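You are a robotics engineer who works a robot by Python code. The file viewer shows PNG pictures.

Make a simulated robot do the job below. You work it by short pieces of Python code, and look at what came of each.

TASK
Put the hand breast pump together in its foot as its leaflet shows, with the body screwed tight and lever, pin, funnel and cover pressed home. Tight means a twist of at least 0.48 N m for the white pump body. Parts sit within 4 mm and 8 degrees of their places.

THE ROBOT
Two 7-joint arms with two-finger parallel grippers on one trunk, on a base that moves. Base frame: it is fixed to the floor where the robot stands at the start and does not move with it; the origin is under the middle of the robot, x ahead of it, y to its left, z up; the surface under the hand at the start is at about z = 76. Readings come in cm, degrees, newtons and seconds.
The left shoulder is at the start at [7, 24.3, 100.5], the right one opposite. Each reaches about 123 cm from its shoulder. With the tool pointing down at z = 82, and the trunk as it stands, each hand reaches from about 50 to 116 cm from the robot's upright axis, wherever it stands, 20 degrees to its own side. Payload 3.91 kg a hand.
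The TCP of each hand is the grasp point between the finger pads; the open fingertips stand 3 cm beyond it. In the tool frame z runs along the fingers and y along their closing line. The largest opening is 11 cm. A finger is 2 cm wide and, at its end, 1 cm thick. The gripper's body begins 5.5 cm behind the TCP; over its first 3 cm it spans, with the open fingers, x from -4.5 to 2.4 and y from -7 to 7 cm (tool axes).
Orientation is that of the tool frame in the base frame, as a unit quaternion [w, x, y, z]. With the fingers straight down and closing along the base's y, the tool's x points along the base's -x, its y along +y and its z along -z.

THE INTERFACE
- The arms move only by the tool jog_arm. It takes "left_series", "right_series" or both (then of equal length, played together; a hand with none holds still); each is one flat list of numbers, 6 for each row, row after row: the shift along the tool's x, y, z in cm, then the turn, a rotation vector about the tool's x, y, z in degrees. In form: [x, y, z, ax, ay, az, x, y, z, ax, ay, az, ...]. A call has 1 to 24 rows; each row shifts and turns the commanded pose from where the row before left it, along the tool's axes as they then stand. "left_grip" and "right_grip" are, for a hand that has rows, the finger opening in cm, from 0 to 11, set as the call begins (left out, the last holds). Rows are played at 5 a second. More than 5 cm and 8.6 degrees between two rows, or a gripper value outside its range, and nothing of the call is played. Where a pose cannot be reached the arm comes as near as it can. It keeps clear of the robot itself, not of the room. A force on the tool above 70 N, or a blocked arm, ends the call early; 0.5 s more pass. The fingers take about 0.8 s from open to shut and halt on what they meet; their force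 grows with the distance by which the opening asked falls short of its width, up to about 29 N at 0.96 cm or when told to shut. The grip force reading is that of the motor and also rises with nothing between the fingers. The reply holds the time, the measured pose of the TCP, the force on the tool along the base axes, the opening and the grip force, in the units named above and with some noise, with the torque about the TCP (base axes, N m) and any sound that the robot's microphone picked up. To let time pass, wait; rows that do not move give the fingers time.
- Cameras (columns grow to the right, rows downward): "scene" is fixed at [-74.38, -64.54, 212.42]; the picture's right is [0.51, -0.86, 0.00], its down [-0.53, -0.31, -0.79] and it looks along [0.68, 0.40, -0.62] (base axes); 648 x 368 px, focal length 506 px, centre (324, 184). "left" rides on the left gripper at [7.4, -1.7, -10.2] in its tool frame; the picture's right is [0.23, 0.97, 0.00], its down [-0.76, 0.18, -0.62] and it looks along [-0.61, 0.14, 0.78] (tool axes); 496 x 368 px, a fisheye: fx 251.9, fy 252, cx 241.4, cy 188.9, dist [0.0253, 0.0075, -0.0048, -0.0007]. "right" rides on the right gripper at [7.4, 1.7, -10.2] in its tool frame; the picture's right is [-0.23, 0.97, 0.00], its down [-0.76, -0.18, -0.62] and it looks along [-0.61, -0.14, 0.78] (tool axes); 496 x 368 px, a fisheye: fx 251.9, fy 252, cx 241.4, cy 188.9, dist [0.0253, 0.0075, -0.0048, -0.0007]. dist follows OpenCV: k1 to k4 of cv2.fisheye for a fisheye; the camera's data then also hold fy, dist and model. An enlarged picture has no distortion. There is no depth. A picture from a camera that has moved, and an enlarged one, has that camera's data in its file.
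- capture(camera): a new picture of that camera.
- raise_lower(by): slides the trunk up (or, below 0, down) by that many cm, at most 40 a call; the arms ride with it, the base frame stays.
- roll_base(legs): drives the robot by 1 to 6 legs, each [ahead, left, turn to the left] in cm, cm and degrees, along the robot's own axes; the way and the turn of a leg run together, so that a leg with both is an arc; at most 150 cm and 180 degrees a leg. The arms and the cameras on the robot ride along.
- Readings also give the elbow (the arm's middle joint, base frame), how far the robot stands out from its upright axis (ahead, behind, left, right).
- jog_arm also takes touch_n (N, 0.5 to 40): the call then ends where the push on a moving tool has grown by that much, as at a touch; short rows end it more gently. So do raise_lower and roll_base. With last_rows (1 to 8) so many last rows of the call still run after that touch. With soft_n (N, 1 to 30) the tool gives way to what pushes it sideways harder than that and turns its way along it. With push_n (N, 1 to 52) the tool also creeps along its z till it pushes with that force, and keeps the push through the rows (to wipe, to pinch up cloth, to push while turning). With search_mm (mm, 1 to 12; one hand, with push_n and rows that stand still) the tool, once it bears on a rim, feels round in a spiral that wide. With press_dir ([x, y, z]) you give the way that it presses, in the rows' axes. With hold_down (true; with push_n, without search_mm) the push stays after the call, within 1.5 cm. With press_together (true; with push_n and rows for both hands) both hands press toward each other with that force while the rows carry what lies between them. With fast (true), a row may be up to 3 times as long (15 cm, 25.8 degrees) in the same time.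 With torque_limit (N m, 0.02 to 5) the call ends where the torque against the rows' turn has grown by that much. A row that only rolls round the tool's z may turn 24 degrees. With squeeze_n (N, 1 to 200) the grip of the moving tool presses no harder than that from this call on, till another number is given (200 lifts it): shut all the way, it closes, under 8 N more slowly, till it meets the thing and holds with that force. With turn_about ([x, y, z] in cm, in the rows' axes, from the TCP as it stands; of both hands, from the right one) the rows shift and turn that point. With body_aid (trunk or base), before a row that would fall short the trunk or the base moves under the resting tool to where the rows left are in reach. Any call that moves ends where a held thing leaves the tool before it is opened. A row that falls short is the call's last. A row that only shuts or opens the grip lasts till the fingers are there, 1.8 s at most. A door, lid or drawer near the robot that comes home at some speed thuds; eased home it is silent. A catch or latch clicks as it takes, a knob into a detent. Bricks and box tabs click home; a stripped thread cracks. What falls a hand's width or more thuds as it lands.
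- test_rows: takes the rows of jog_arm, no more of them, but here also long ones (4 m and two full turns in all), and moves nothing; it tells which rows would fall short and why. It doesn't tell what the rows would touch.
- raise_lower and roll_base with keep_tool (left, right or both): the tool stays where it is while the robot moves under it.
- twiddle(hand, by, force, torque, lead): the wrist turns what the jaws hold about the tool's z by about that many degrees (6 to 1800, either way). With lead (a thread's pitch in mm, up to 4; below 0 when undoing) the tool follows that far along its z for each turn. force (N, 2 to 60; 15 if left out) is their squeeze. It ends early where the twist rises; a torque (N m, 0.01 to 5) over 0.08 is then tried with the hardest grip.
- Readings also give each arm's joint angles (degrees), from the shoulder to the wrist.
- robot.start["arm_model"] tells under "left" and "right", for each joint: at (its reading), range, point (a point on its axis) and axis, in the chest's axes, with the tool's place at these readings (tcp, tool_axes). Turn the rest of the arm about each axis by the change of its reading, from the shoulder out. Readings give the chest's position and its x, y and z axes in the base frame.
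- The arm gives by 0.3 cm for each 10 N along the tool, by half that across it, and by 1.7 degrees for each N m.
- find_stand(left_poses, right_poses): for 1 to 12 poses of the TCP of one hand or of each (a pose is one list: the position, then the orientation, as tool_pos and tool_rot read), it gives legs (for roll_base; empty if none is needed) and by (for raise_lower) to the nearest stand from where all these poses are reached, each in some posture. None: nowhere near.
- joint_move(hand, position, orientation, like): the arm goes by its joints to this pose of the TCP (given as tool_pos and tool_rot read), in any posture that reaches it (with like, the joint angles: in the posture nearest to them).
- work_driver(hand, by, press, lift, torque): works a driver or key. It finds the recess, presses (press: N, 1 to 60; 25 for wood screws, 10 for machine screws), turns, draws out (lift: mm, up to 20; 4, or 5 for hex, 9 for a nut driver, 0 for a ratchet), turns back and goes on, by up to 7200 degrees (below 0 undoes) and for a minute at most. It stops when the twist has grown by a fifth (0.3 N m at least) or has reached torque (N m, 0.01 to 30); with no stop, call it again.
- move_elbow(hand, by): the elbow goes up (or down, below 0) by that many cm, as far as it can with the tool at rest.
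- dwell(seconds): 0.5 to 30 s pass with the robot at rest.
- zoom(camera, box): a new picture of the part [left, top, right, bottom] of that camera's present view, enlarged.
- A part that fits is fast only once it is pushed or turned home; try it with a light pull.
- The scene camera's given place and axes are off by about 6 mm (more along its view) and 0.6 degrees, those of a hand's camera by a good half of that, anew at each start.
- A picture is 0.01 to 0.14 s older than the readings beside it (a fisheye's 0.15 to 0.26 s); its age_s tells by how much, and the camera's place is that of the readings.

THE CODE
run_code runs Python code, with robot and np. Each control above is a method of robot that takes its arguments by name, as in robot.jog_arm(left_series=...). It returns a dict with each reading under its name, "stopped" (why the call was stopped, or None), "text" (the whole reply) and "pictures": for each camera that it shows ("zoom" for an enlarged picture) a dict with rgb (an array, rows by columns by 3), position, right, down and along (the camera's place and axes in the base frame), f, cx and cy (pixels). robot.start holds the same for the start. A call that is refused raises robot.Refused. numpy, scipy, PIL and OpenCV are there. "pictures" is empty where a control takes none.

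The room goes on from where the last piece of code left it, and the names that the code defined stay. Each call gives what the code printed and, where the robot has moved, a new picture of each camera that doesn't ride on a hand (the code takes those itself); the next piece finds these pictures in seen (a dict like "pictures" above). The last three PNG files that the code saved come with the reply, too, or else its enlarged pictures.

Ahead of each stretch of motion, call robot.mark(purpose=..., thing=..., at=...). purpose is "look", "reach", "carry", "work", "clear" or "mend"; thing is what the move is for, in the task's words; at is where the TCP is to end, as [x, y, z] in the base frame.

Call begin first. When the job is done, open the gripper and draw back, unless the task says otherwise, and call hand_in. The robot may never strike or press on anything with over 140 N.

Request:
begin()

```text
The code runs in /workdir/runs/start0.
t: 0.0
left_tool_pos: [67.78, 43.92, 101.55]
left_tool_rot: [-0.001, 0.0, 1.0, 0.0]
left_wrist_force: [0.1, 0.1, 0.2]
left_wrist_torque: [-0.02, 0.01, 0.01]
left_opening: 11.0
left_gripper_force: 0.1
left_joint angles: [82.9, 65.9, -57.4, 109.5, 95.9, -115.3, 44.0]
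left_elbow: [32.41, 72.44, 99.68]
right_tool_pos: [74.84, -19.0, 100.16]
right_tool_rot: [0.001, 0.0, 1.0, 0.0]
right_wrist_force: [0.2, -0.6, -0.6]
right_wrist_torque: [-0.01, 0.01, 0.0]
right_opening: 11.0
right_gripper_force: 0.1
right_joint angles: [84.6, 41.2, -61.1, 104.3, 91.9, -115.3, 62.4]
right_elbow: [49.83, -57.38, 98.43]
trunk travel left (down, up): [-45.0, 49.0]
robot x, y, heading: [-0.14, 0.27, -0.1]
stands out: [81.1, 27.0, 81.9, 66.9]
chest position: [0.97, 0.17, 100.27]
chest axes: [[1.0, 0.0, -0.0092], [0.0, 1.0, -0.0016], [0.0092, 0.0016, 1.0]]
at 0 s; pictures: scene
```

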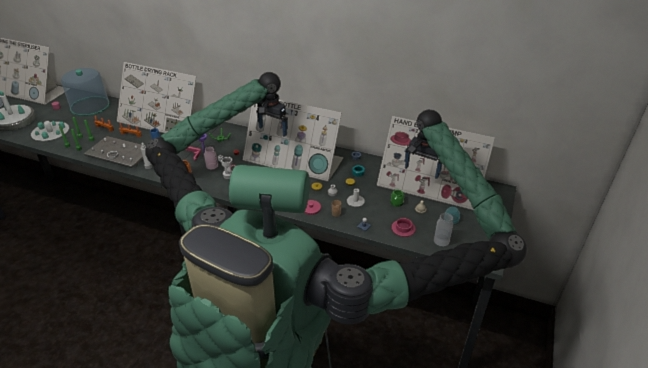

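```python
from PIL import Image
import os
print(robot.start.keys())
print(robot.start['arm_model'])
def save(pic,name,scale=1):
    im=Image.fromarray(pic['rgb'])
    if scale!=1: im=im.resize((int(im.width*scale),int(im.height*scale)),Image.LANCZOS)
    im.save(name)
r=robot.zoom(camera='scene',box=[370,105,510,210]); save(r['pictures']['zoom'],'a.png'); print(r['text'])
r=robot.zoom(camera='scene',box=[300,150,480,260]); save(r['pictures']['zoom'],'b.png')
r=robot.capture(camera='right'); save(r['pictures']['right'],'c.png',2); print(r['text']); print({k:v for k,v in r['pictures']['right'].items() if k!='rgb'})
```

```text
dict_keys(['stopped', 'text', 't', 'left_tool_pos', 'left_tool_rot', 'left_wrist_force', 'left_wrist_torque', 'left_opening', 'left_gripper_force', 'left_joint angles', 'left_elbow', 'right_tool_pos', 'right_tool_rot', 'right_wrist_force', 'right_wrist_torque', 'right_opening', 'right_gripper_force', 'right_joint angles', 'right_elbow', 'trunk travel left (down, up)', 'robot x, y, heading', 'stands out', 'chest position', 'chest axes', 'pictures', 'arm_model'])
{'left': {'at': [82.91, 65.94, -57.39, 109.48, 95.91, -115.26, 43.97], 'range': [[-66.0, 170.0], [-23.0, 147.0], [-147.0, 147.0], [2.0, 144.0], [-164.0, 164.0], [-115.0, 115.0], [-172.0, 172.0]], 'point': [[6.08, 15.43, 0.15], [6.08, 24.09, 0.17], [12.65, 38.91, -0.56], [31.04, 72.2, -0.62], [43.76, 64.92, 6.75], [65.6, 43.57, 21.56], [65.7, 43.59, 16.06]], 'axis': [[0.0, -1.0, -0.0016], [0.1143, -0.0016, 0.9934], [-0.405, -0.9132, 0.0452], [0.3925, -0.2182, -0.8935], [-0.6435, 0.629, -0.4363], [-0.6941, -0.7197, -0.0139], [-0.0172, -0.0026, 0.9998]], 'slides': [False, False, False, False, False, False, False], 'tcp': [65.93, 43.62, 2.56], 'tool_axes': [[-0.9999, -0.0001, -0.0172], [-0.0002,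 1.0, 0.0026], [0.0172, 0.0026, -0.9998]]}, 'right': {'at': [84.62, 41.22, -61.08, 104.35, 91.92, -115.33, 62.44], 'range': [[-66.0, 170.0], [-23.0, 147.0], [-147.0, 147.0], [2.0, 144.0], [-164.0, 164.0], [-115.0, 115.0], [-172.0, 172.0]], 'point': [[6.08, -15.75, 0.11], [6.08, -24.41, 0.09], [18.24, -35.1, -0.96], [48.9, -57.59, -1.79], [58.72, -46.57, 5.35], [72.66, -19.4, 20.17], [72.75, -19.39, 14.67]], 'axis': [[0.0, -1.0, -0.0016], [-0.0846, 0.0016, -0.9964], [0.7495, -0.6588, -0.0647], [-0.2435, -0.3652, 0.8985], [0.4106, 0.8005, 0.4366], [0.8864, -0.4627, 0.0147], [0.0176, 0.0018, -0.9998]], 'slides': [False, False, False, False, False, False, False], 'tcp': [72.99, -19.36, 1.17], 'tool_axes': [[-0.9998, 0.0, -0.0176], [-0.0001, 1.0, 0.0018], [0.0176, 0.0018, -0.9998]]}}
3.51 times; it has an f, cx and cy of its own
taken
{'position': array([ 67.48, -17.35, 110.37]), 'right': array([ 0.2265,  0.9741, -0.0012]), 'down': array([ 0.7618, -0.1764,  0.6233]), 'along': array([ 0.6069, -0.142 , -0.782 ]), 'f': 251.9, 'cx': 241.4, 'cy': 188.9, 'fy': 252.0, 'dist': array([ 0.0253,  0.0075, -0.0048, -0.0007]), 'model': 'fisheye', 'age_s': 0.207}
at 0 s; pictures: a.png, b.png, c.png
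```

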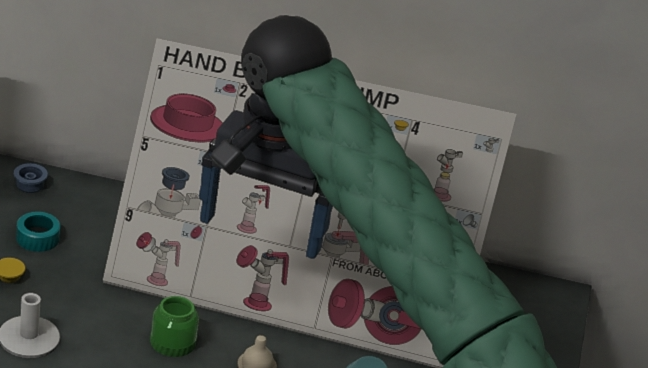

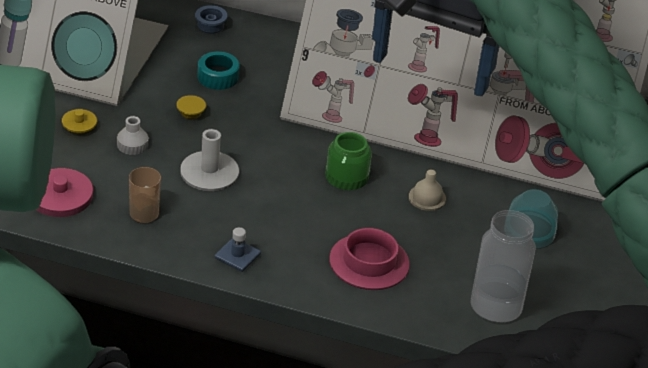

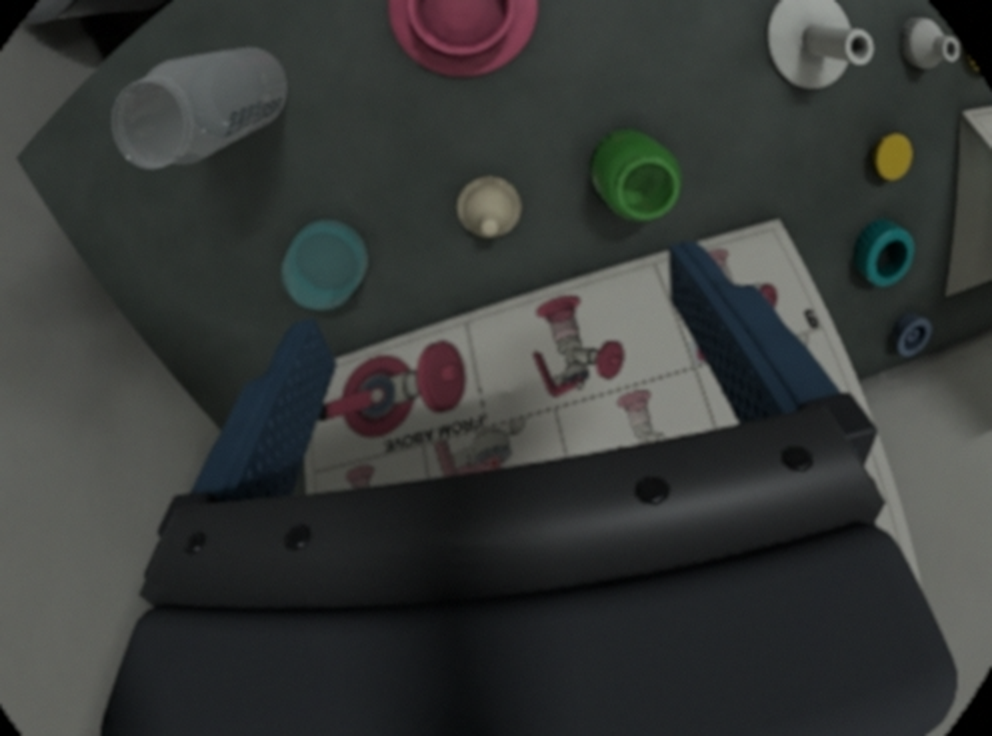

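```python
r=robot.zoom(camera='scene',box=[130,90,290,200]); save(r['pictures']['zoom'],'a.png',1.5)
r=robot.zoom(camera='scene',box=[0,30,200,180]); save(r['pictures']['zoom'],'b.png',1.5)
r=robot.capture(camera='left'); save(r['pictures']['left'],'c.png',2); print(r['text']); print({k:v for k,v in r['pictures']['left'].items() if k!='rgb'})
```

```text
taken
{'position': array([ 60.45,  42.14, 111.61]), 'right': array([-2.273e-01,  9.738e-01,  4.000e-04]), 'down': array([0.7622, 0.1775, 0.6225]), 'along': array([ 0.6061,  0.1419, -0.7826]), 'f': 251.9, 'cx': 241.4, 'cy': 188.9, 'fy': 252.0, 'dist': array([ 0.0253,  0.0075, -0.0048, -0.0007]), 'model': 'fisheye', 'age_s': 0.171}
at 0 s; pictures: a.png, b.png, c.png
```

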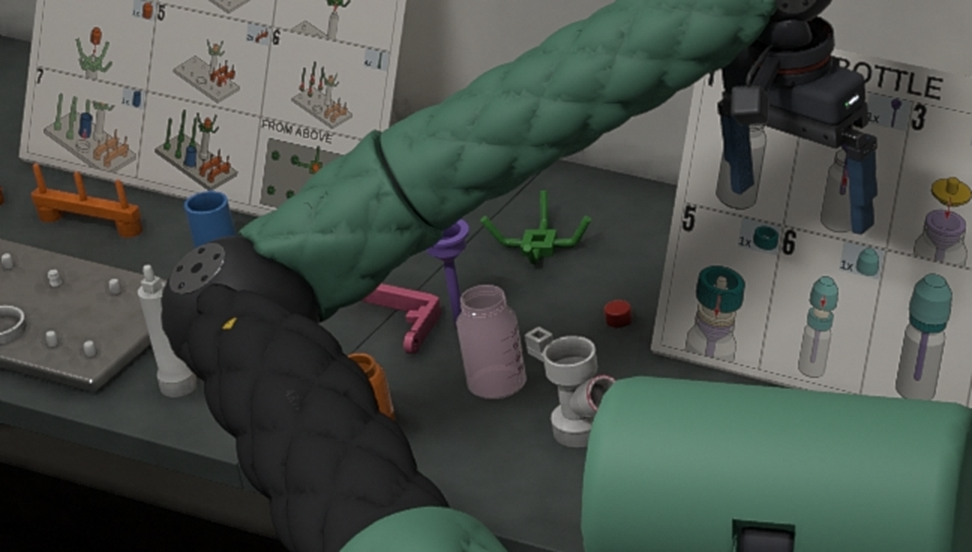

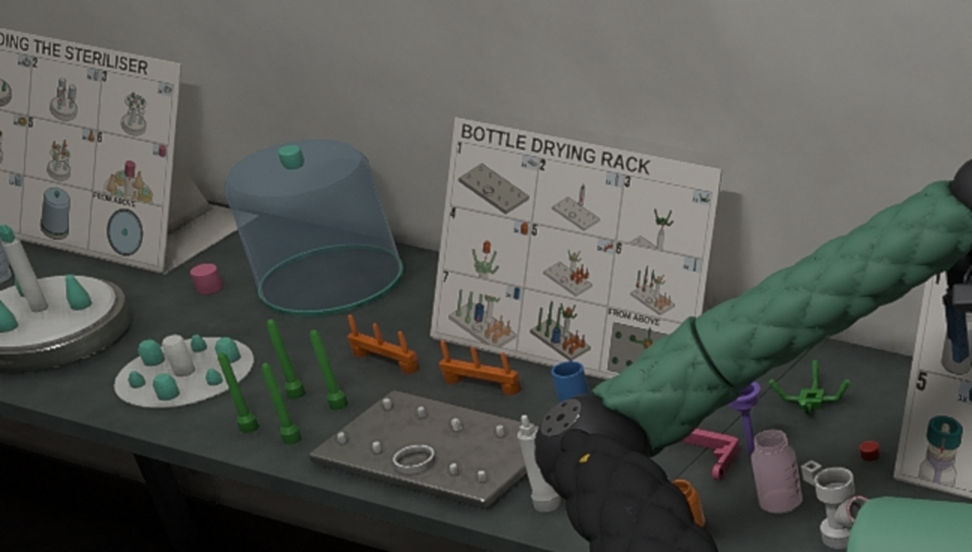

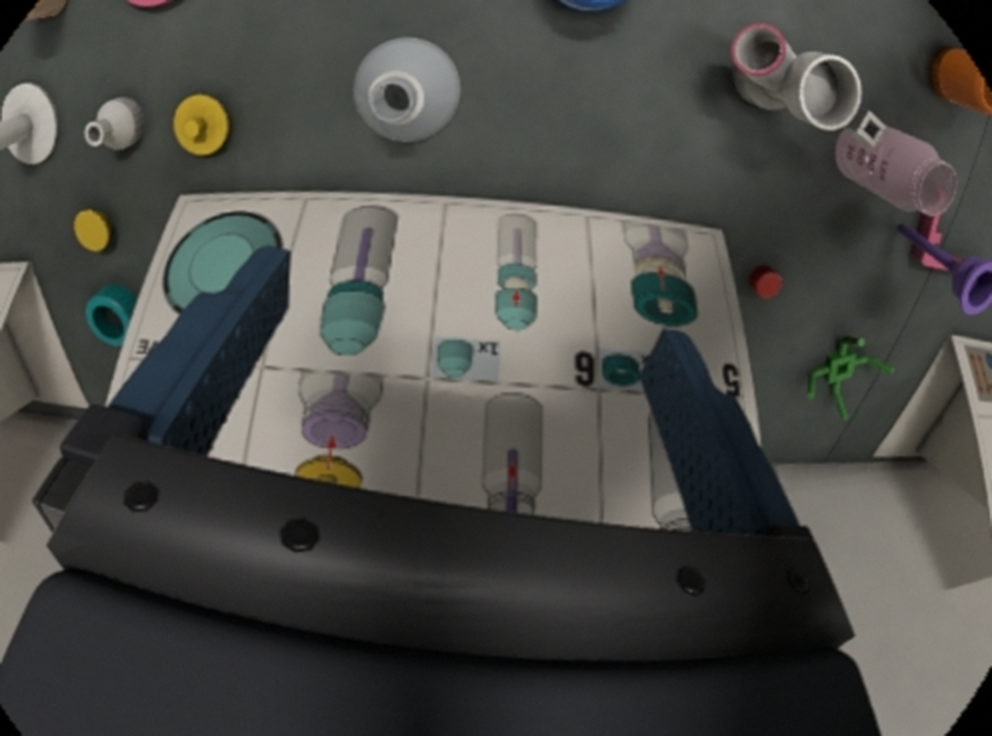

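```python
r=robot.zoom(camera='scene',box=[378,112,438,160]); save(r['pictures']['zoom'],'a.png',2); print(r['text'],r['pictures']['zoom']['rgb'].shape)
r=robot.zoom(camera='scene',box=[375,150,455,205]); save(r['pictures']['zoom'],'b.png',2)
r=robot.zoom(camera='scene',box=[425,120,505,205]); save(r['pictures']['zoom'],'c.png',2)
```

```text
7.67 times; it has an f, cx and cy of its own (368, 648, 3)
at 0 s; pictures: a.png, b.png, c.png
```

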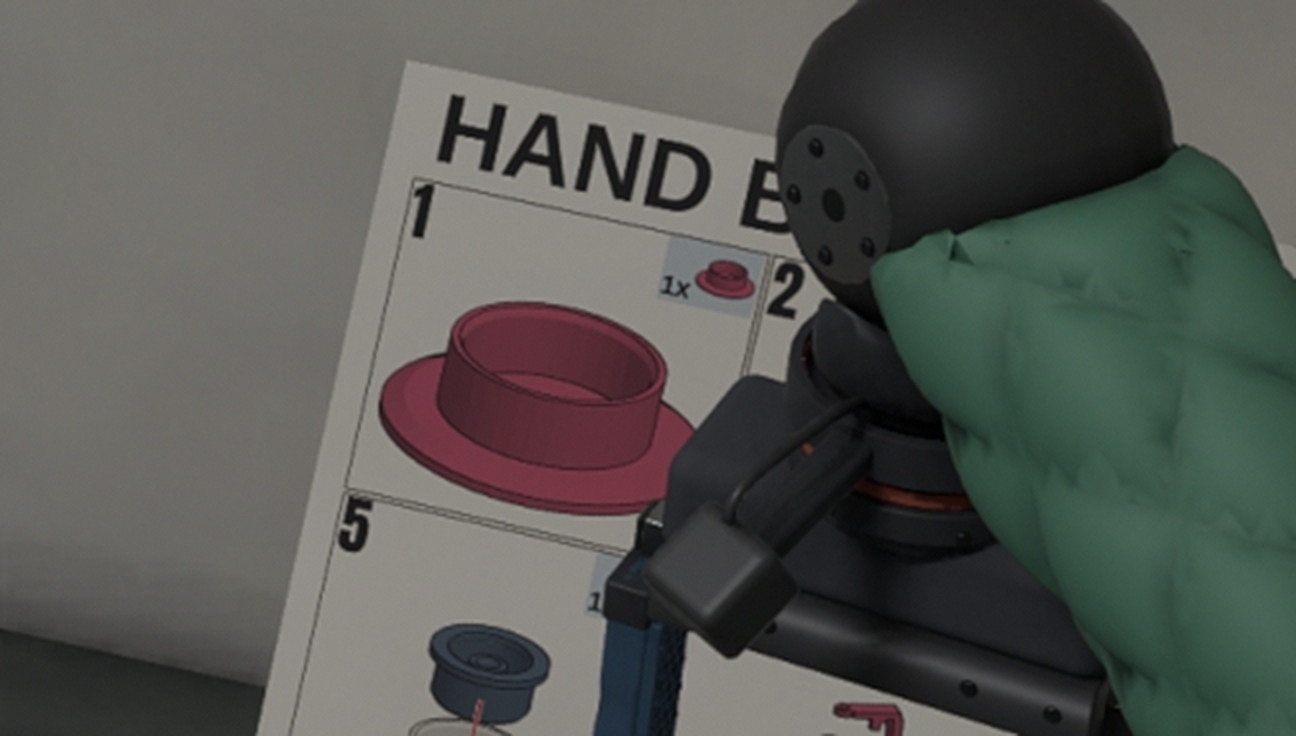

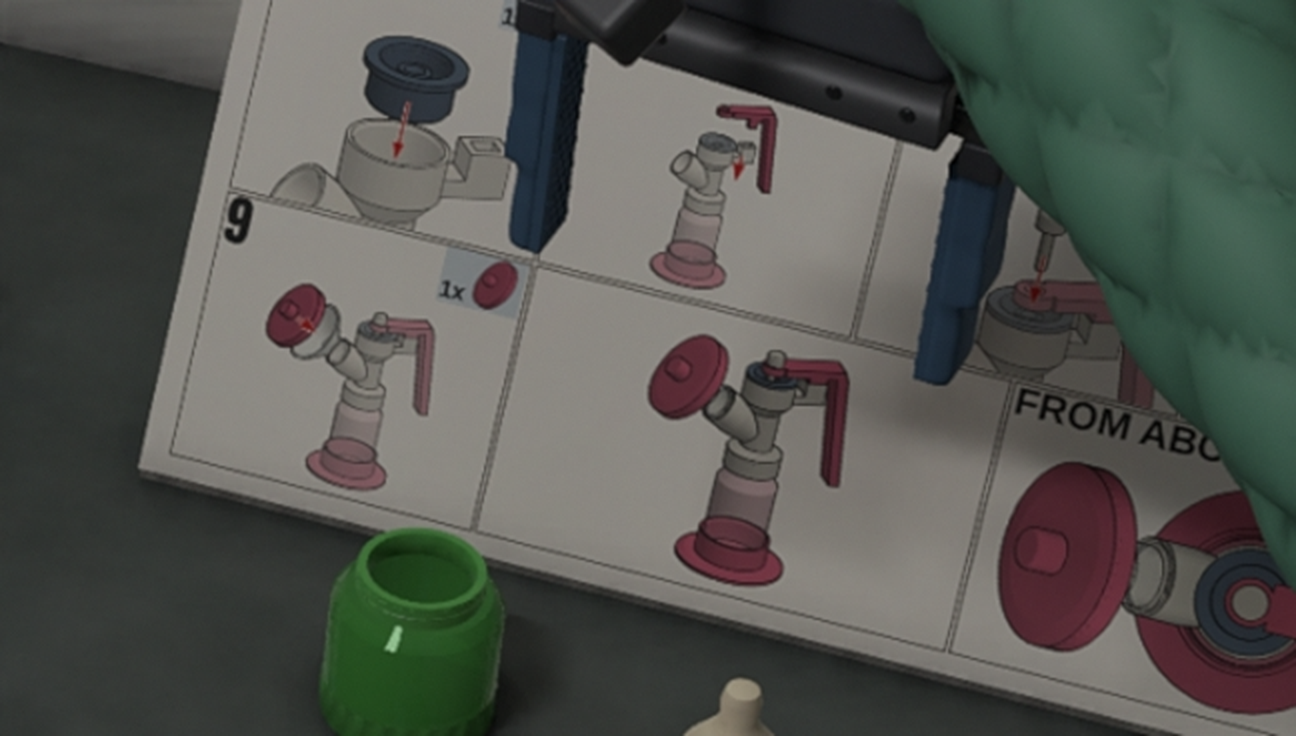

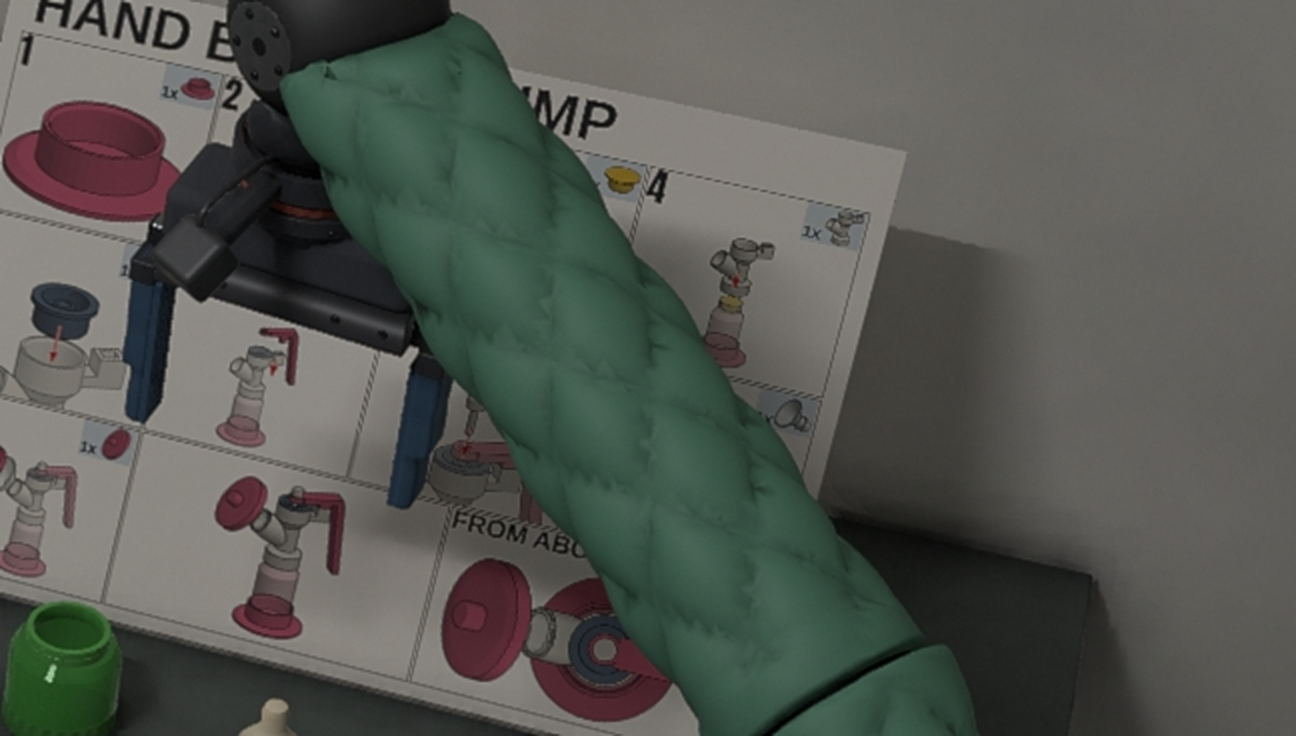

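```python
import cv2, json
from scipy.spatial.transform import Rotation as Rot
np.set_printoptions(precision=3,suppress=True)
def ray(p,u,v):
    x=(u-p['cx'])/p['f']; y=(v-p['cy'])/p.get('fy',p['f'])
    if p.get('model')=='fisheye':
        K=np.array([[p['f'],0,p['cx']],[0,p['fy'],p['cy']],[0,0,1]])
        td=np.hypot(x,y); k=p['dist']; t=td
        for i in range(20):
            f=t*(1+k[0]*t**2+k[1]*t**4+k[2]*t**6+k[3]*t**8)-td
            df=1+3*k[0]*t**2+5*k[1]*t**4+7*k[2]*t**6+9*k[3]*t**8
            t-=f/df
        s=np.sin(t)/max(td,1e-9)
        d=np.array([x*s,y*s,np.cos(t)])
    else: d=np.array([x,y,1.])
    d=d[0]*np.array(p['right'])+d[1]*np.array(p['down'])+d[2]*np.array(p['along'])
    return d/np.linalg.norm(d)
def proj(p,X):
    X=np.atleast_2d(np.array(X,float))-np.array(p['position'])
    M=np.array([p['right'],p['down'],p['along']]).T
    c=X@np.linalg.inv(M).T
    if p.get('model')=='fisheye':
        r=np.hypot(c[:,0],c[:,1]); t=np.arctan2(r,c[:,2]); k=p['dist']
        td=t*(1+k[0]*t**2+k[1]*t**4+k[2]*t**6+k[3]*t**8)
        x=c[:,0]*td/np.maximum(r,1e-9); y=c[:,1]*td/np.maximum(r,1e-9)
    else: x=c[:,0]/c[:,2]; y=c[:,1]/c[:,2]
    return np.stack([p['cx']+p['f']*x,p['cy']+p.get('fy',p['f'])*y],1)
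def onz(p,u,v,z):
    d=ray(p,u,v); o=np.array(p['position']); return o+d*(z-o[2])/d[2]
def tri(obs):
    A=np.zeros((3,3)); b=np.zeros(3)
    for p,u,v in obs:
        d=ray(p,u,v); P=np.eye(3)-np.outer(d,d); A+=P; b+=P@np.array(p['position'])
    X=np.linalg.solve(A,b)
    res=[np.linalg.norm(np.cross(X-np.array(p['position']),ray(p,u,v))) for p,u,v in obs]
    return X,np.array(res)
def Z(cam,box,name=None,scale=2):
    p=robot.zoom(camera=cam,box=[int(b) for b in box])['pictures']['zoom']
    if name: save(p,name,scale)
    return p
S0=robot.start['pictures']['scene']
print({k:v for k,v in S0.items() if k!='rgb'})
zs1=Z('scene',[175,125,255,185],'a.png')
zl1=Z('left',[350,0,470,90],'b.png')
zl2=Z('left',[150,0,260,80],'c.png')
print({k:v for k,v in zl1.items() if k!='rgb'})
```

```text
{'position': array([-74.38, -64.54, 212.42]), 'right': array([ 0.509, -0.861,  0.   ]), 'down': array([-0.53 , -0.313, -0.788]), 'along': array([ 0.678,  0.401, -0.615]), 'f': 505.5, 'cx': 324.0, 'cy': 184.0, 'age_s': 0.038}
{'position': array([ 60.45,  42.14, 111.61]), 'right': array([-0.227,  0.974,  0.   ]), 'down': array([0.762, 0.177, 0.623]), 'along': array([ 0.606,  0.142, -0.783]), 'f': 290.8, 'cx': -127.9, 'cy': 623.4, 'age_s': 0.171}
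at 0 s; pictures: a.png, b.png, c.png
```

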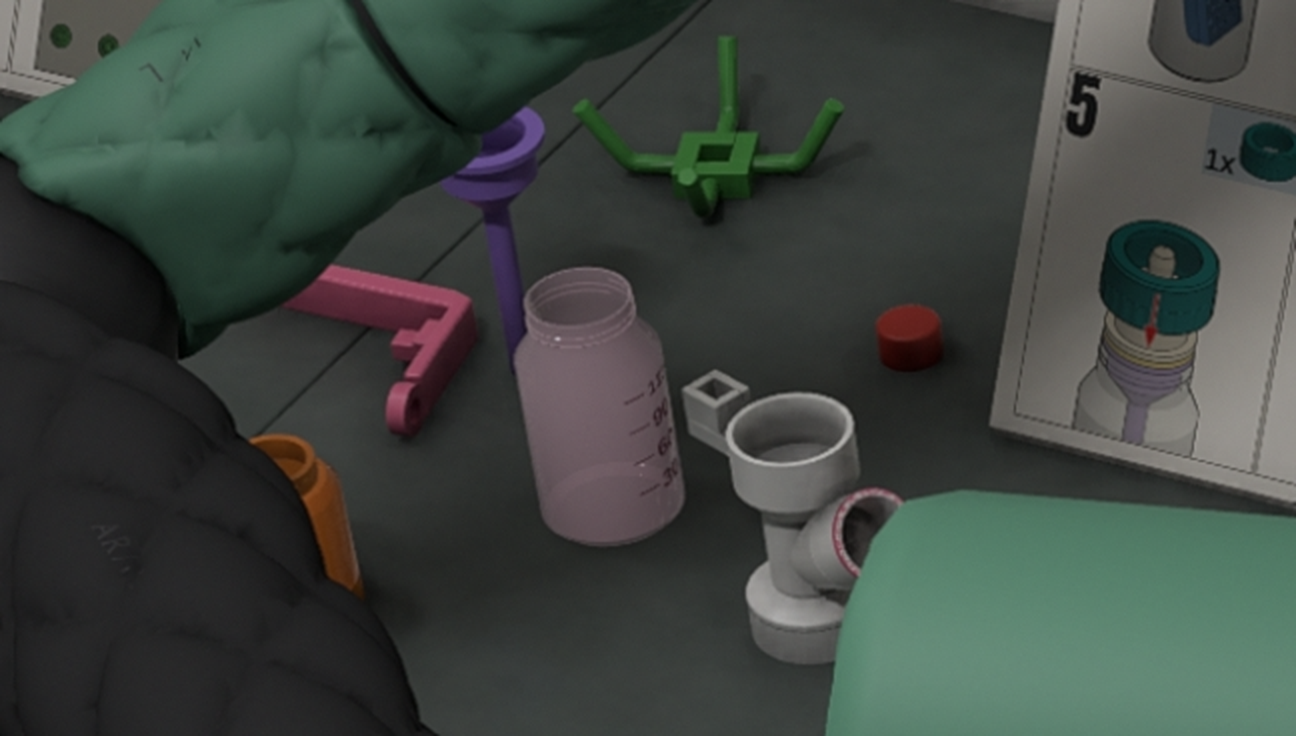

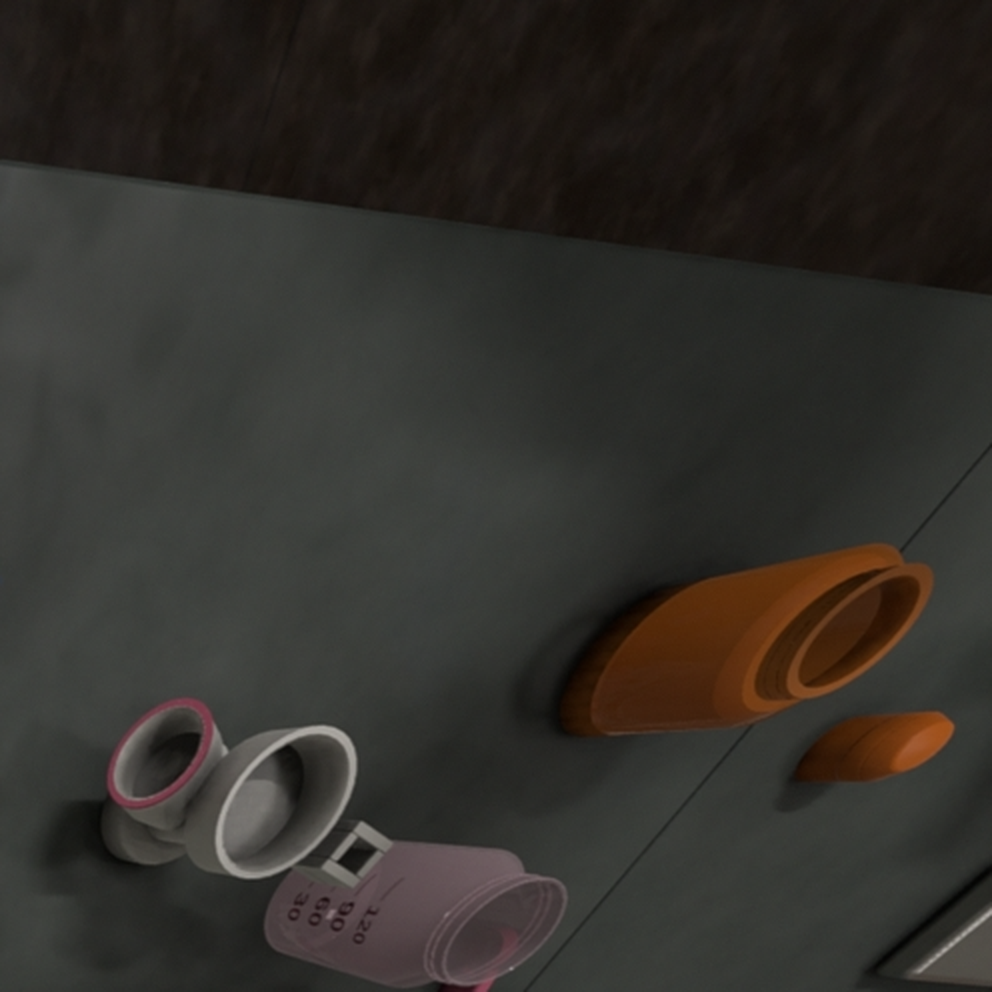

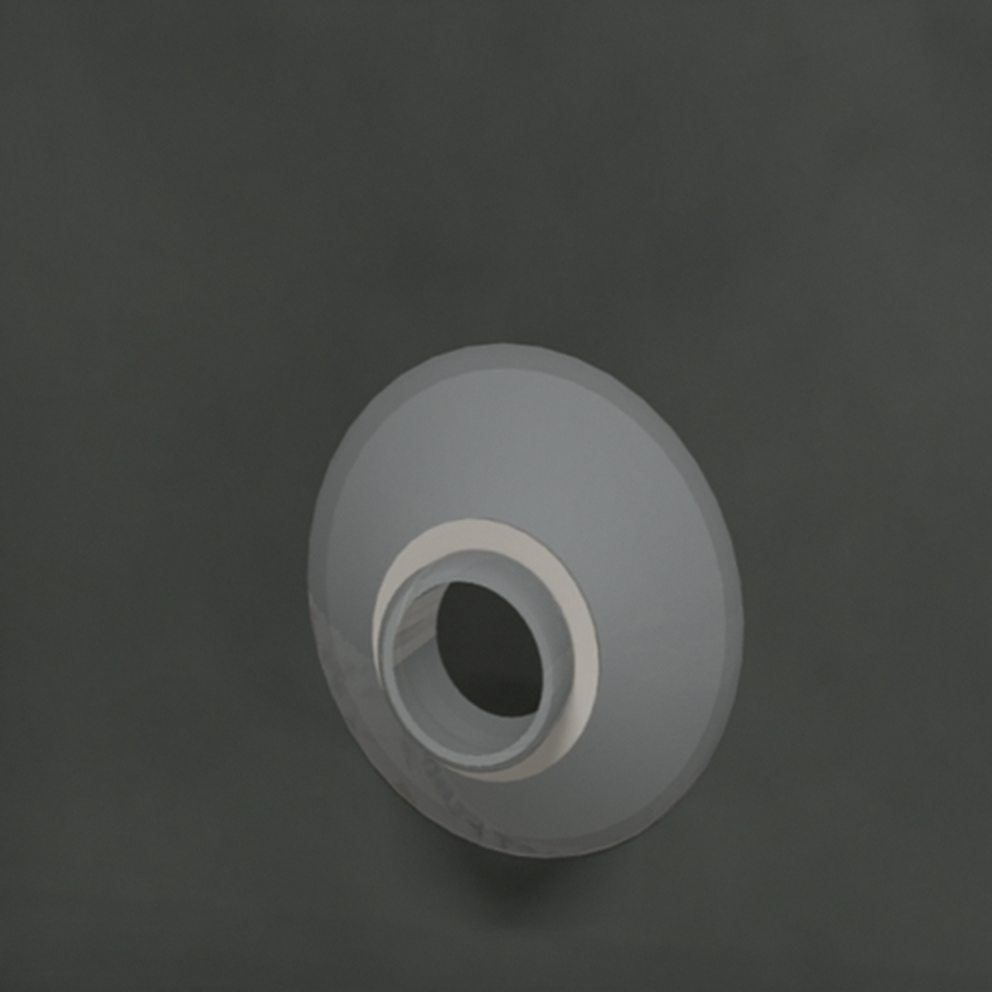

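```python
zs2=Z('scene',[340,205,420,245],'a.png')
zs3=Z('scene',[300,145,380,215],'b.png')
zr1=Z('right',[190,0,275,50],'c.png')
print({k:v for k,v in zr1.items() if k!='rgb'})
```

```text
{'position': array([ 67.48, -17.35, 110.37]), 'right': array([ 0.227,  0.974, -0.001]), 'down': array([ 0.762, -0.176,  0.623]), 'along': array([ 0.607, -0.142, -0.782]), 'f': 1194.1, 'cx': 300.8, 'cy': 1163.8, 'age_s': 0.207}
at 0 s; pictures: a.png, b.png, c.png
```

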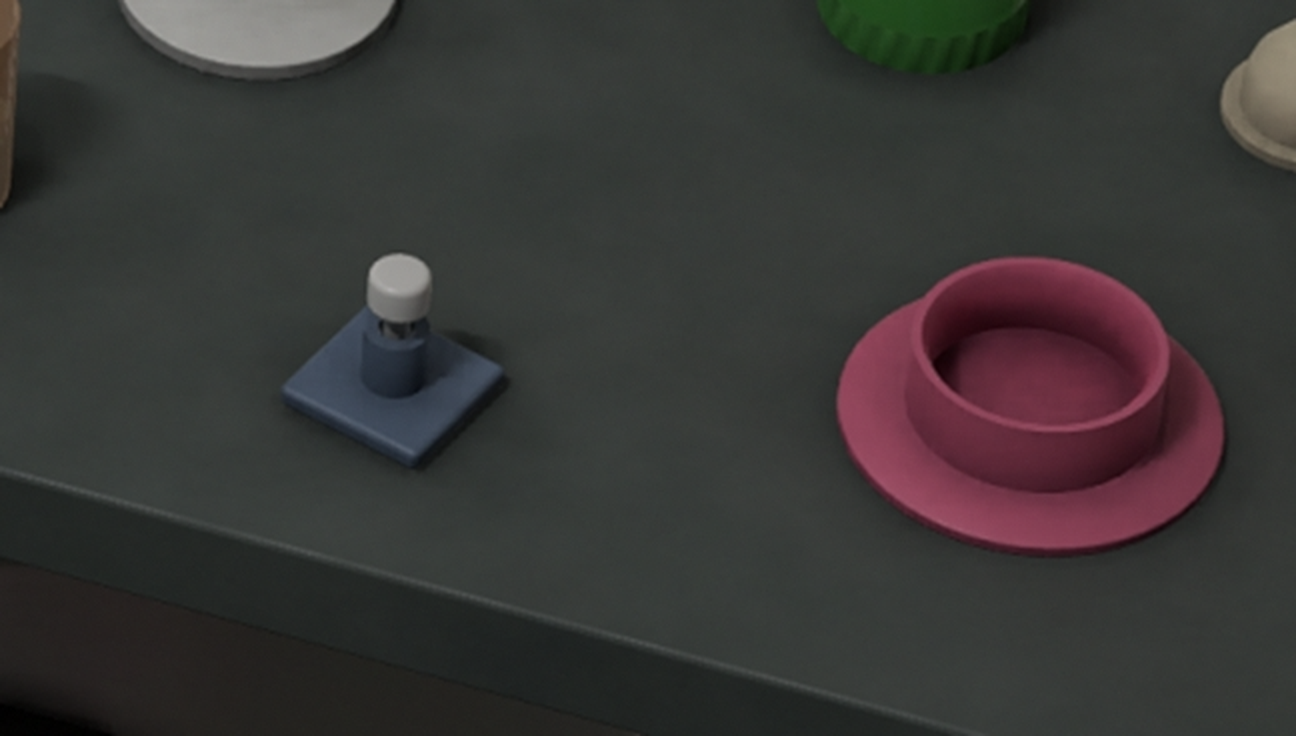

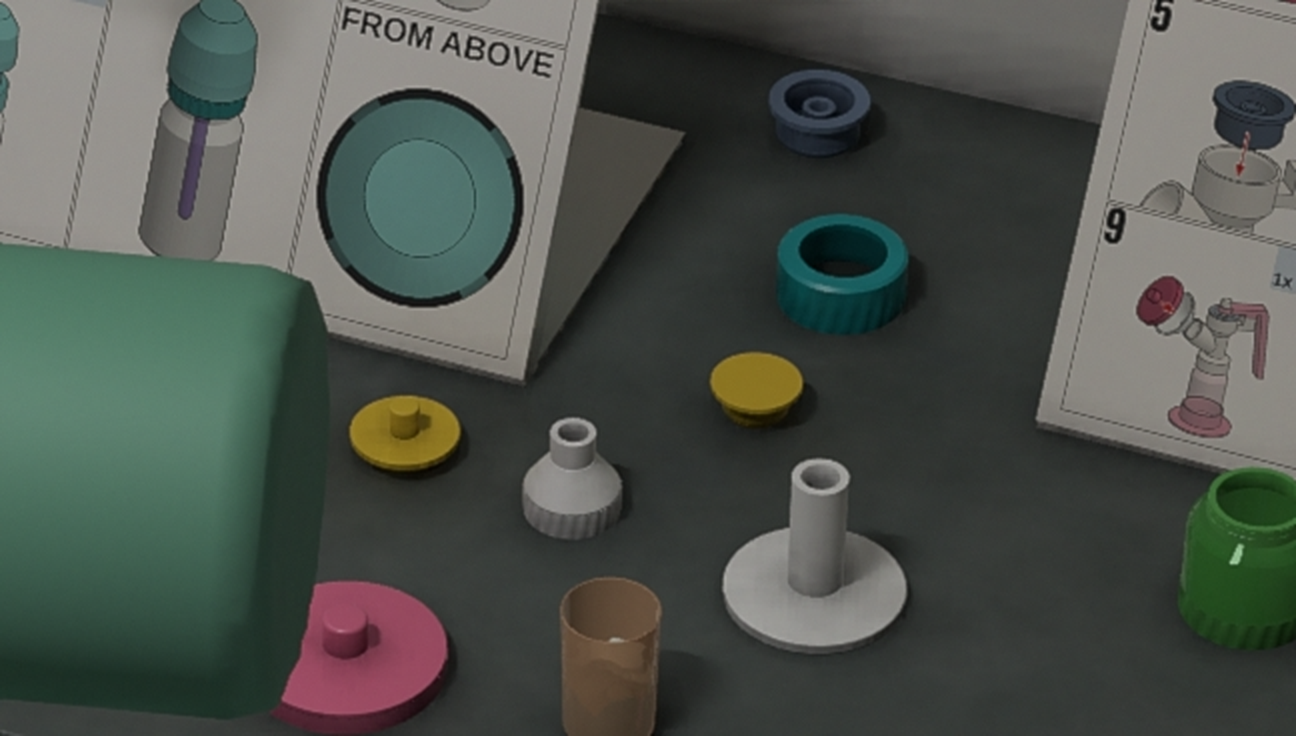

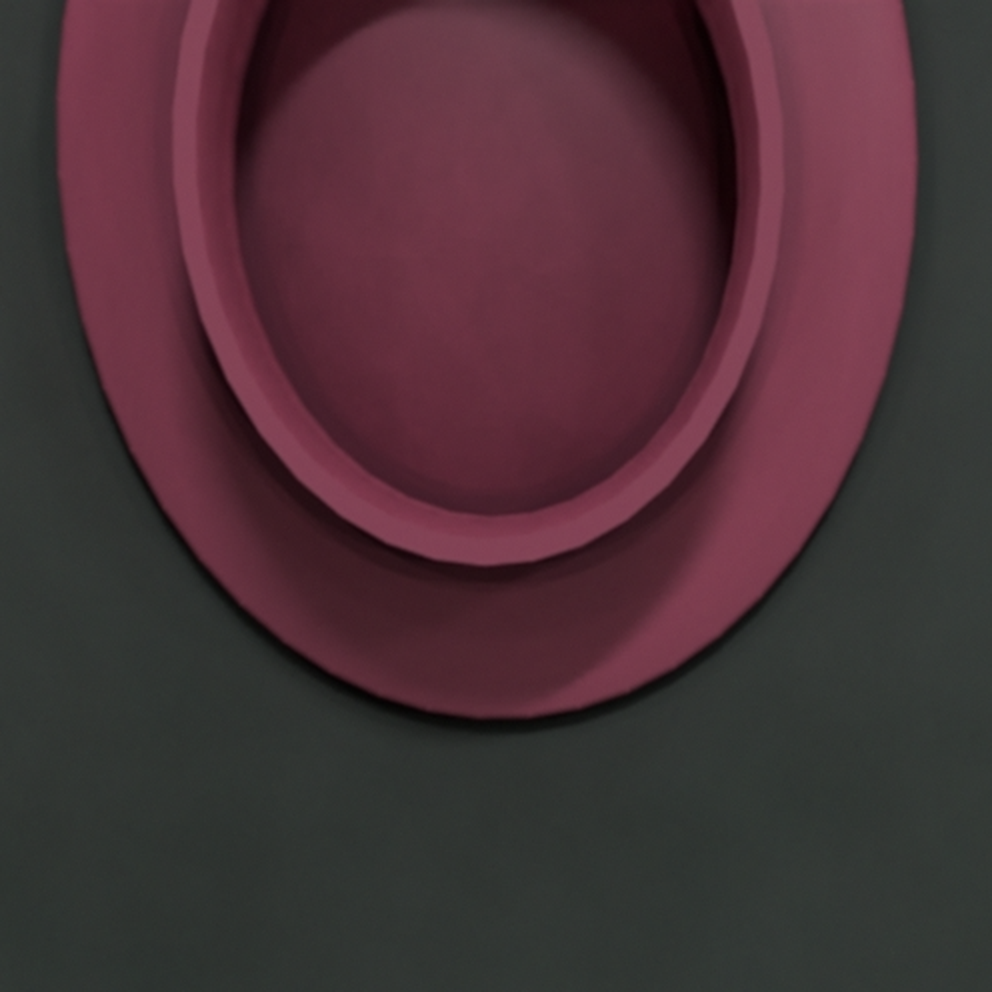

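```python
zr2=Z('right',[420,55,480,185],'a.png')
zr3=Z('right',[155,160,245,230],'b.png')
zr4=Z('right',[255,135,345,225],'c.png')
```

```text
at 0 s; pictures: a.png, b.png, c.png
```

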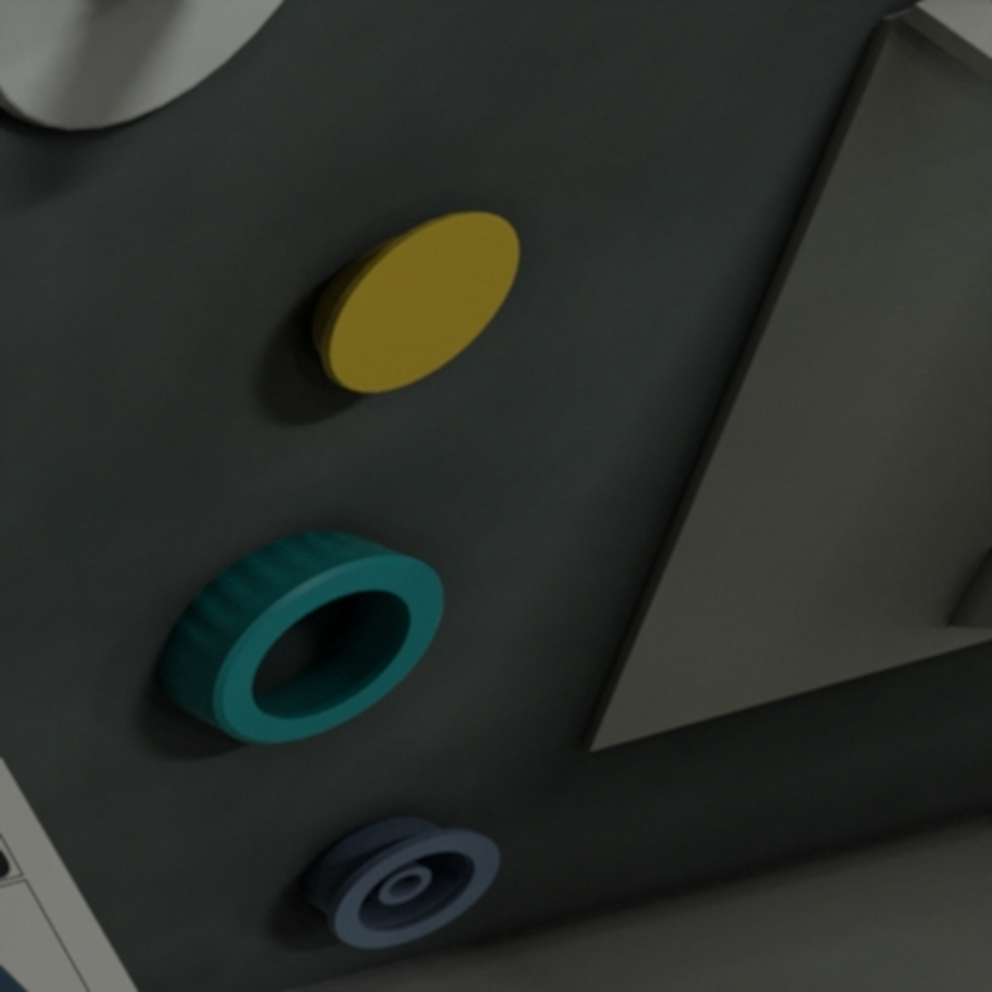

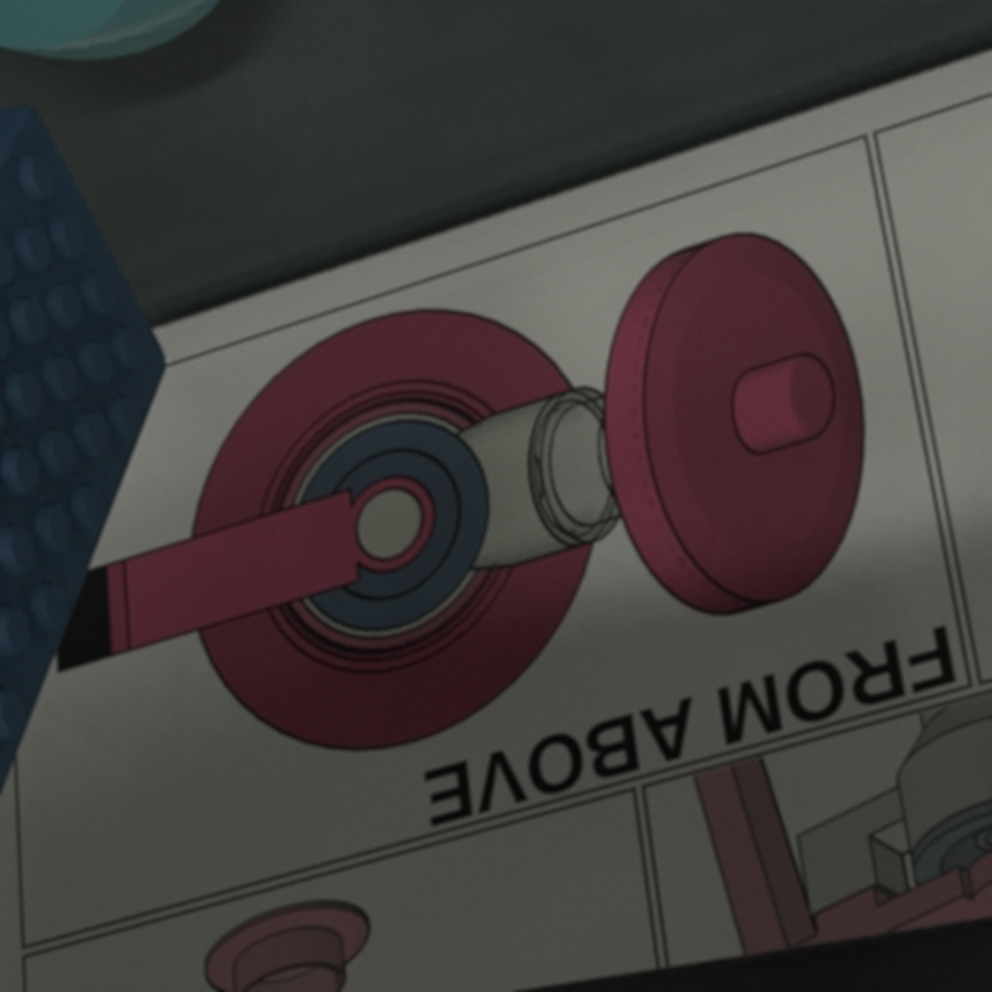

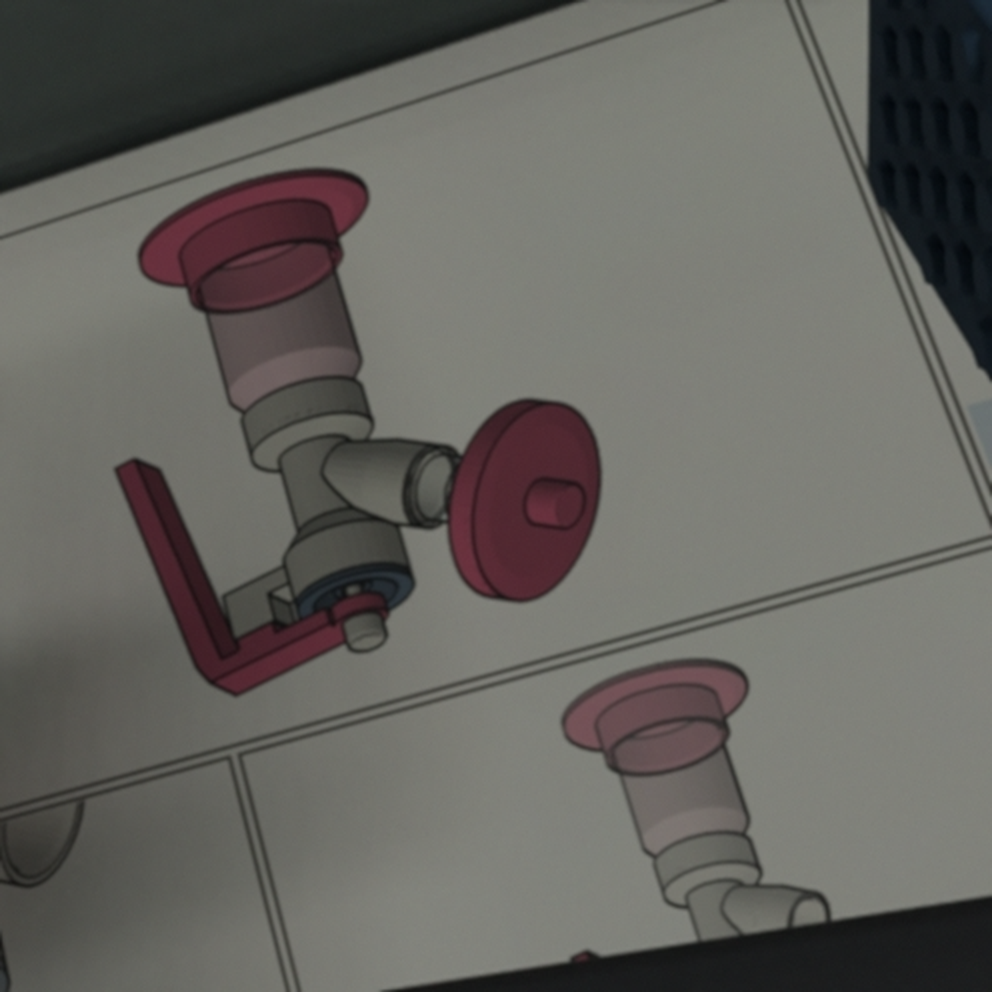

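```python
L0=robot.capture(camera='left')['pictures']['left']; R0=robot.capture(camera='right')['pictures']['right']
def T(name,*obs):
    X,res=tri([(p,u/2,v/2) for p,u,v in obs]); print(name,X,res); return X
T('valve',(zs3,756,382),(zr2,424,303))
T('valve LR',(L0,92,230),(zr2,424,303))
T('valve all',(zs3,756,382),(L0,92,230),(zr2,424,303))
T('diaph',(zs3,819,106),(zr2,406,885))
T('cup',(zs1,790,433),(zl1,286,802))
T('sq',(zs1,716,386),(zl1,356,853))
T('neck',(zs1,578,299),(zl1,502,928))
T('ytop',(zs3,404,405),(L0,192,131))
T('whitetube',(zs3,820,477),(R0,857,46))
T('wsmall',(zs3,573,432),(R0,949,48),(L0,97,133))
T('wsmall LR',(R0,949,48),(L0,97,133))
print('foot',onz(zs2,1030/2,415/2,76.3), onz(zr1,490/2,150/2,76.3))
print('pin',onz(zs2,395/2,385/2,76.5))
print('cover',onz(zs3,345/2,655/2,77))
print('lever',onz(zs1,410/2,412/2,77),onz(zs1,470/2,315/2,77))
print('funnel',onz(zl2,525/2,600/2,76.5))
print('edge',onz(zs2,0,470/2,76),onz(zs2,970/2,735/2,76),onz(zl1,0,160/2,76),onz(zl1,990/2,295/2,76))
print('wall',onz(zr2,280/2,990/2,76),onz(zr2,990/2,810/2,76))
print('leaflet pump bottom',onz(S0,377,186,76),onz(R0,780/2,220/2,76),onz(R0,330/2,360/2,76))
print('leaflet mid bottom',onz(L0,180/2,196/2,76),onz(L0,722/2,230/2,76))
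print('table right corner',onz(R0,18/2,158/2,76),onz(S0,516,186,76))
```

```text
valve [78.77  12.467 79.243] [0.972 0.972]
valve LR [78.703 12.508 77.78 ] [0.073 0.073]
valve all [78.803 12.846 78.665] [1.202 0.605 0.833]
diaph [97.69  19.867 78.711] [1.136 1.136]
cup [56.59  60.771 86.986] [0.625 0.625]
sq [57.258 64.533 87.043] [0.791 0.791]
neck [58.114 71.566 87.6  ] [0.88 0.88]
ytop [69.195 24.332 80.543] [0.439 0.439]
whitetube [70.022  4.966 83.482] [0.965 0.965]
wsmall [69.81  16.274 80.717] [1.261 0.994 0.55 ]
wsmall LR [69.621 15.837 79.759] [0.074 0.074]
foot [ 67.471 -17.046  76.3  ] [ 65.    -18.023  76.3  ]
pin [60.372 -3.365 76.5  ]
cover [58.847 20.379 77.   ]
lever [61.055 84.965 77.   ] [67.193 87.413 77.   ]
funnel [64.839 37.998 76.5  ]
edge [53.313  3.705 76.   ] [ 56.994 -20.126  76.   ] [43.646 46.505 76.   ] [38.138 80.456 76.   ]
wall [102.887  19.006  76.   ] [99.846 38.8   76.   ]
leaflet pump bottom [86.58   3.793 76.   ] [83.992  2.731 76.   ] [ 89.208 -36.143  76.   ]
leaflet mid bottom [75.487 20.894 76.   ] [69.1   63.704 76.   ]
table right corner [ 61.481 -57.191  76.   ] [117.456 -48.407  76.   ]
at 0 s; pictures: none, as the robot has not moved
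```

```python
from PIL import ImageDraw
from scipy.optimize import least_squares
from scipy import ndimage as ndi
CUR={}
def cap(cam):
    CUR[cam]=robot.capture(camera=cam)['pictures'][cam]; return CUR[cam]
def ZW(cam,X,r,name=None,scale=2,base=None):
    """zoom around world point X with radius r"""
    p=base or CUR[cam]
    X=np.array(X,float); d=X-p['position']; d/=np.linalg.norm(d)
    a=np.cross(d,[0.3,0.5,0.81]); a/=np.linalg.norm(a); b=np.cross(d,a)
    pts=[X+r*(np.cos(t)*a+np.sin(t)*b) for t in np.linspace(0,6.28,16)]
    uv=proj(p,pts); H,W=p['rgb'].shape[:2]
    box=[max(0,uv[:,0].min()),max(0,uv[:,1].min()),min(W,uv[:,0].max()+1),min(H,uv[:,1].max()+1)]
    return Z(cam,box,name,scale)
def virt(p,X,r,up=(0,0,1),n=900):
    """re-render picture p as a pinhole camera aimed at X"""
    X=np.array(X,float); o=np.array(p['position']); d=X-o; D=np.linalg.norm(d); d/=D
    rt=np.cross(d,up); rt/=np.linalg.norm(rt); dn=np.cross(d,rt)
    f=n/2*D/r
    q=dict(position=o,right=rt,down=dn,along=d,f=f,cx=n/2,cy=n/2)
    u,v=np.meshgrid(np.arange(n),np.arange(n))
    P=o+((u-n/2)/f)[...,None]*rt+((v-n/2)/f)[...,None]*dn+d
    uv=proj(p,P.reshape(-1,3)).reshape(n,n,2).astype(np.float32)
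    q['rgb']=cv2.remap(p['rgb'],uv[...,0],uv[...,1],cv2.INTER_CUBIC)
    return q
def circ(c,r,n=(0,0,1),N=72):
    n=np.array(n,float); n/=np.linalg.norm(n)
    a=np.cross(n,[0.1,0.9,0.13]); a/=np.linalg.norm(a); b=np.cross(n,a)
    t=np.linspace(0,2*np.pi,N)
    return np.array(c)+r*(np.cos(t)[:,None]*a+np.sin(t)[:,None]*b)
def show(p,name,lines=(),scale=1,gain=1.0,grid=0):
    im=Image.fromarray(np.clip(p['rgb'].astype(float)*gain,0,255).astype(np.uint8))
    if scale!=1: im=im.resize((int(im.width*scale),int(im.height*scale)),Image.BICUBIC)
    d=ImageDraw.Draw(im); cols=['lime','cyan','yellow','red','magenta','orange']
    for i,l in enumerate(lines):
        uv=(proj(p,l)+0.5)*scale-0.5
        if len(uv)==1: 
            u,v=uv[0]; d.line([u-5,v,u+5,v],fill=cols[i%6]); d.line([u,v-5,u,v+5],fill=cols[i%6])
        else: d.line([tuple(x) for x in uv],fill=cols[i%6],width=1)
    if grid:
        for u in range(0,im.width,grid): d.line([u,0,u,6],fill='white'); d.text((u+2,6),str(u),fill='white')
        for v in range(0,im.height,grid): d.line([0,v,6,v],fill='white'); d.text((8,v),str(v),fill='white')
    im.save(name)
CUR['left']=L0; CUR['right']=R0; CUR['scene']=S0
zl3=Z('left',[362,8,442,74]); vb=virt(zl3,[56.3,61,82],8); show(vb,'a.png',gain=1.3)
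zl4=Z('left',[175,15,235,75]); vf=virt(zl4,[64.8,38,79],5,up=(1,0,0)); show(vf,'b.png',gain=1.3)
zs4=Z('scene',[196,140,246,182]); show(zs4,'c.png',scale=2,gain=1.3)
```

```text
at 0 s; pictures: a.png, b.png, c.png
```

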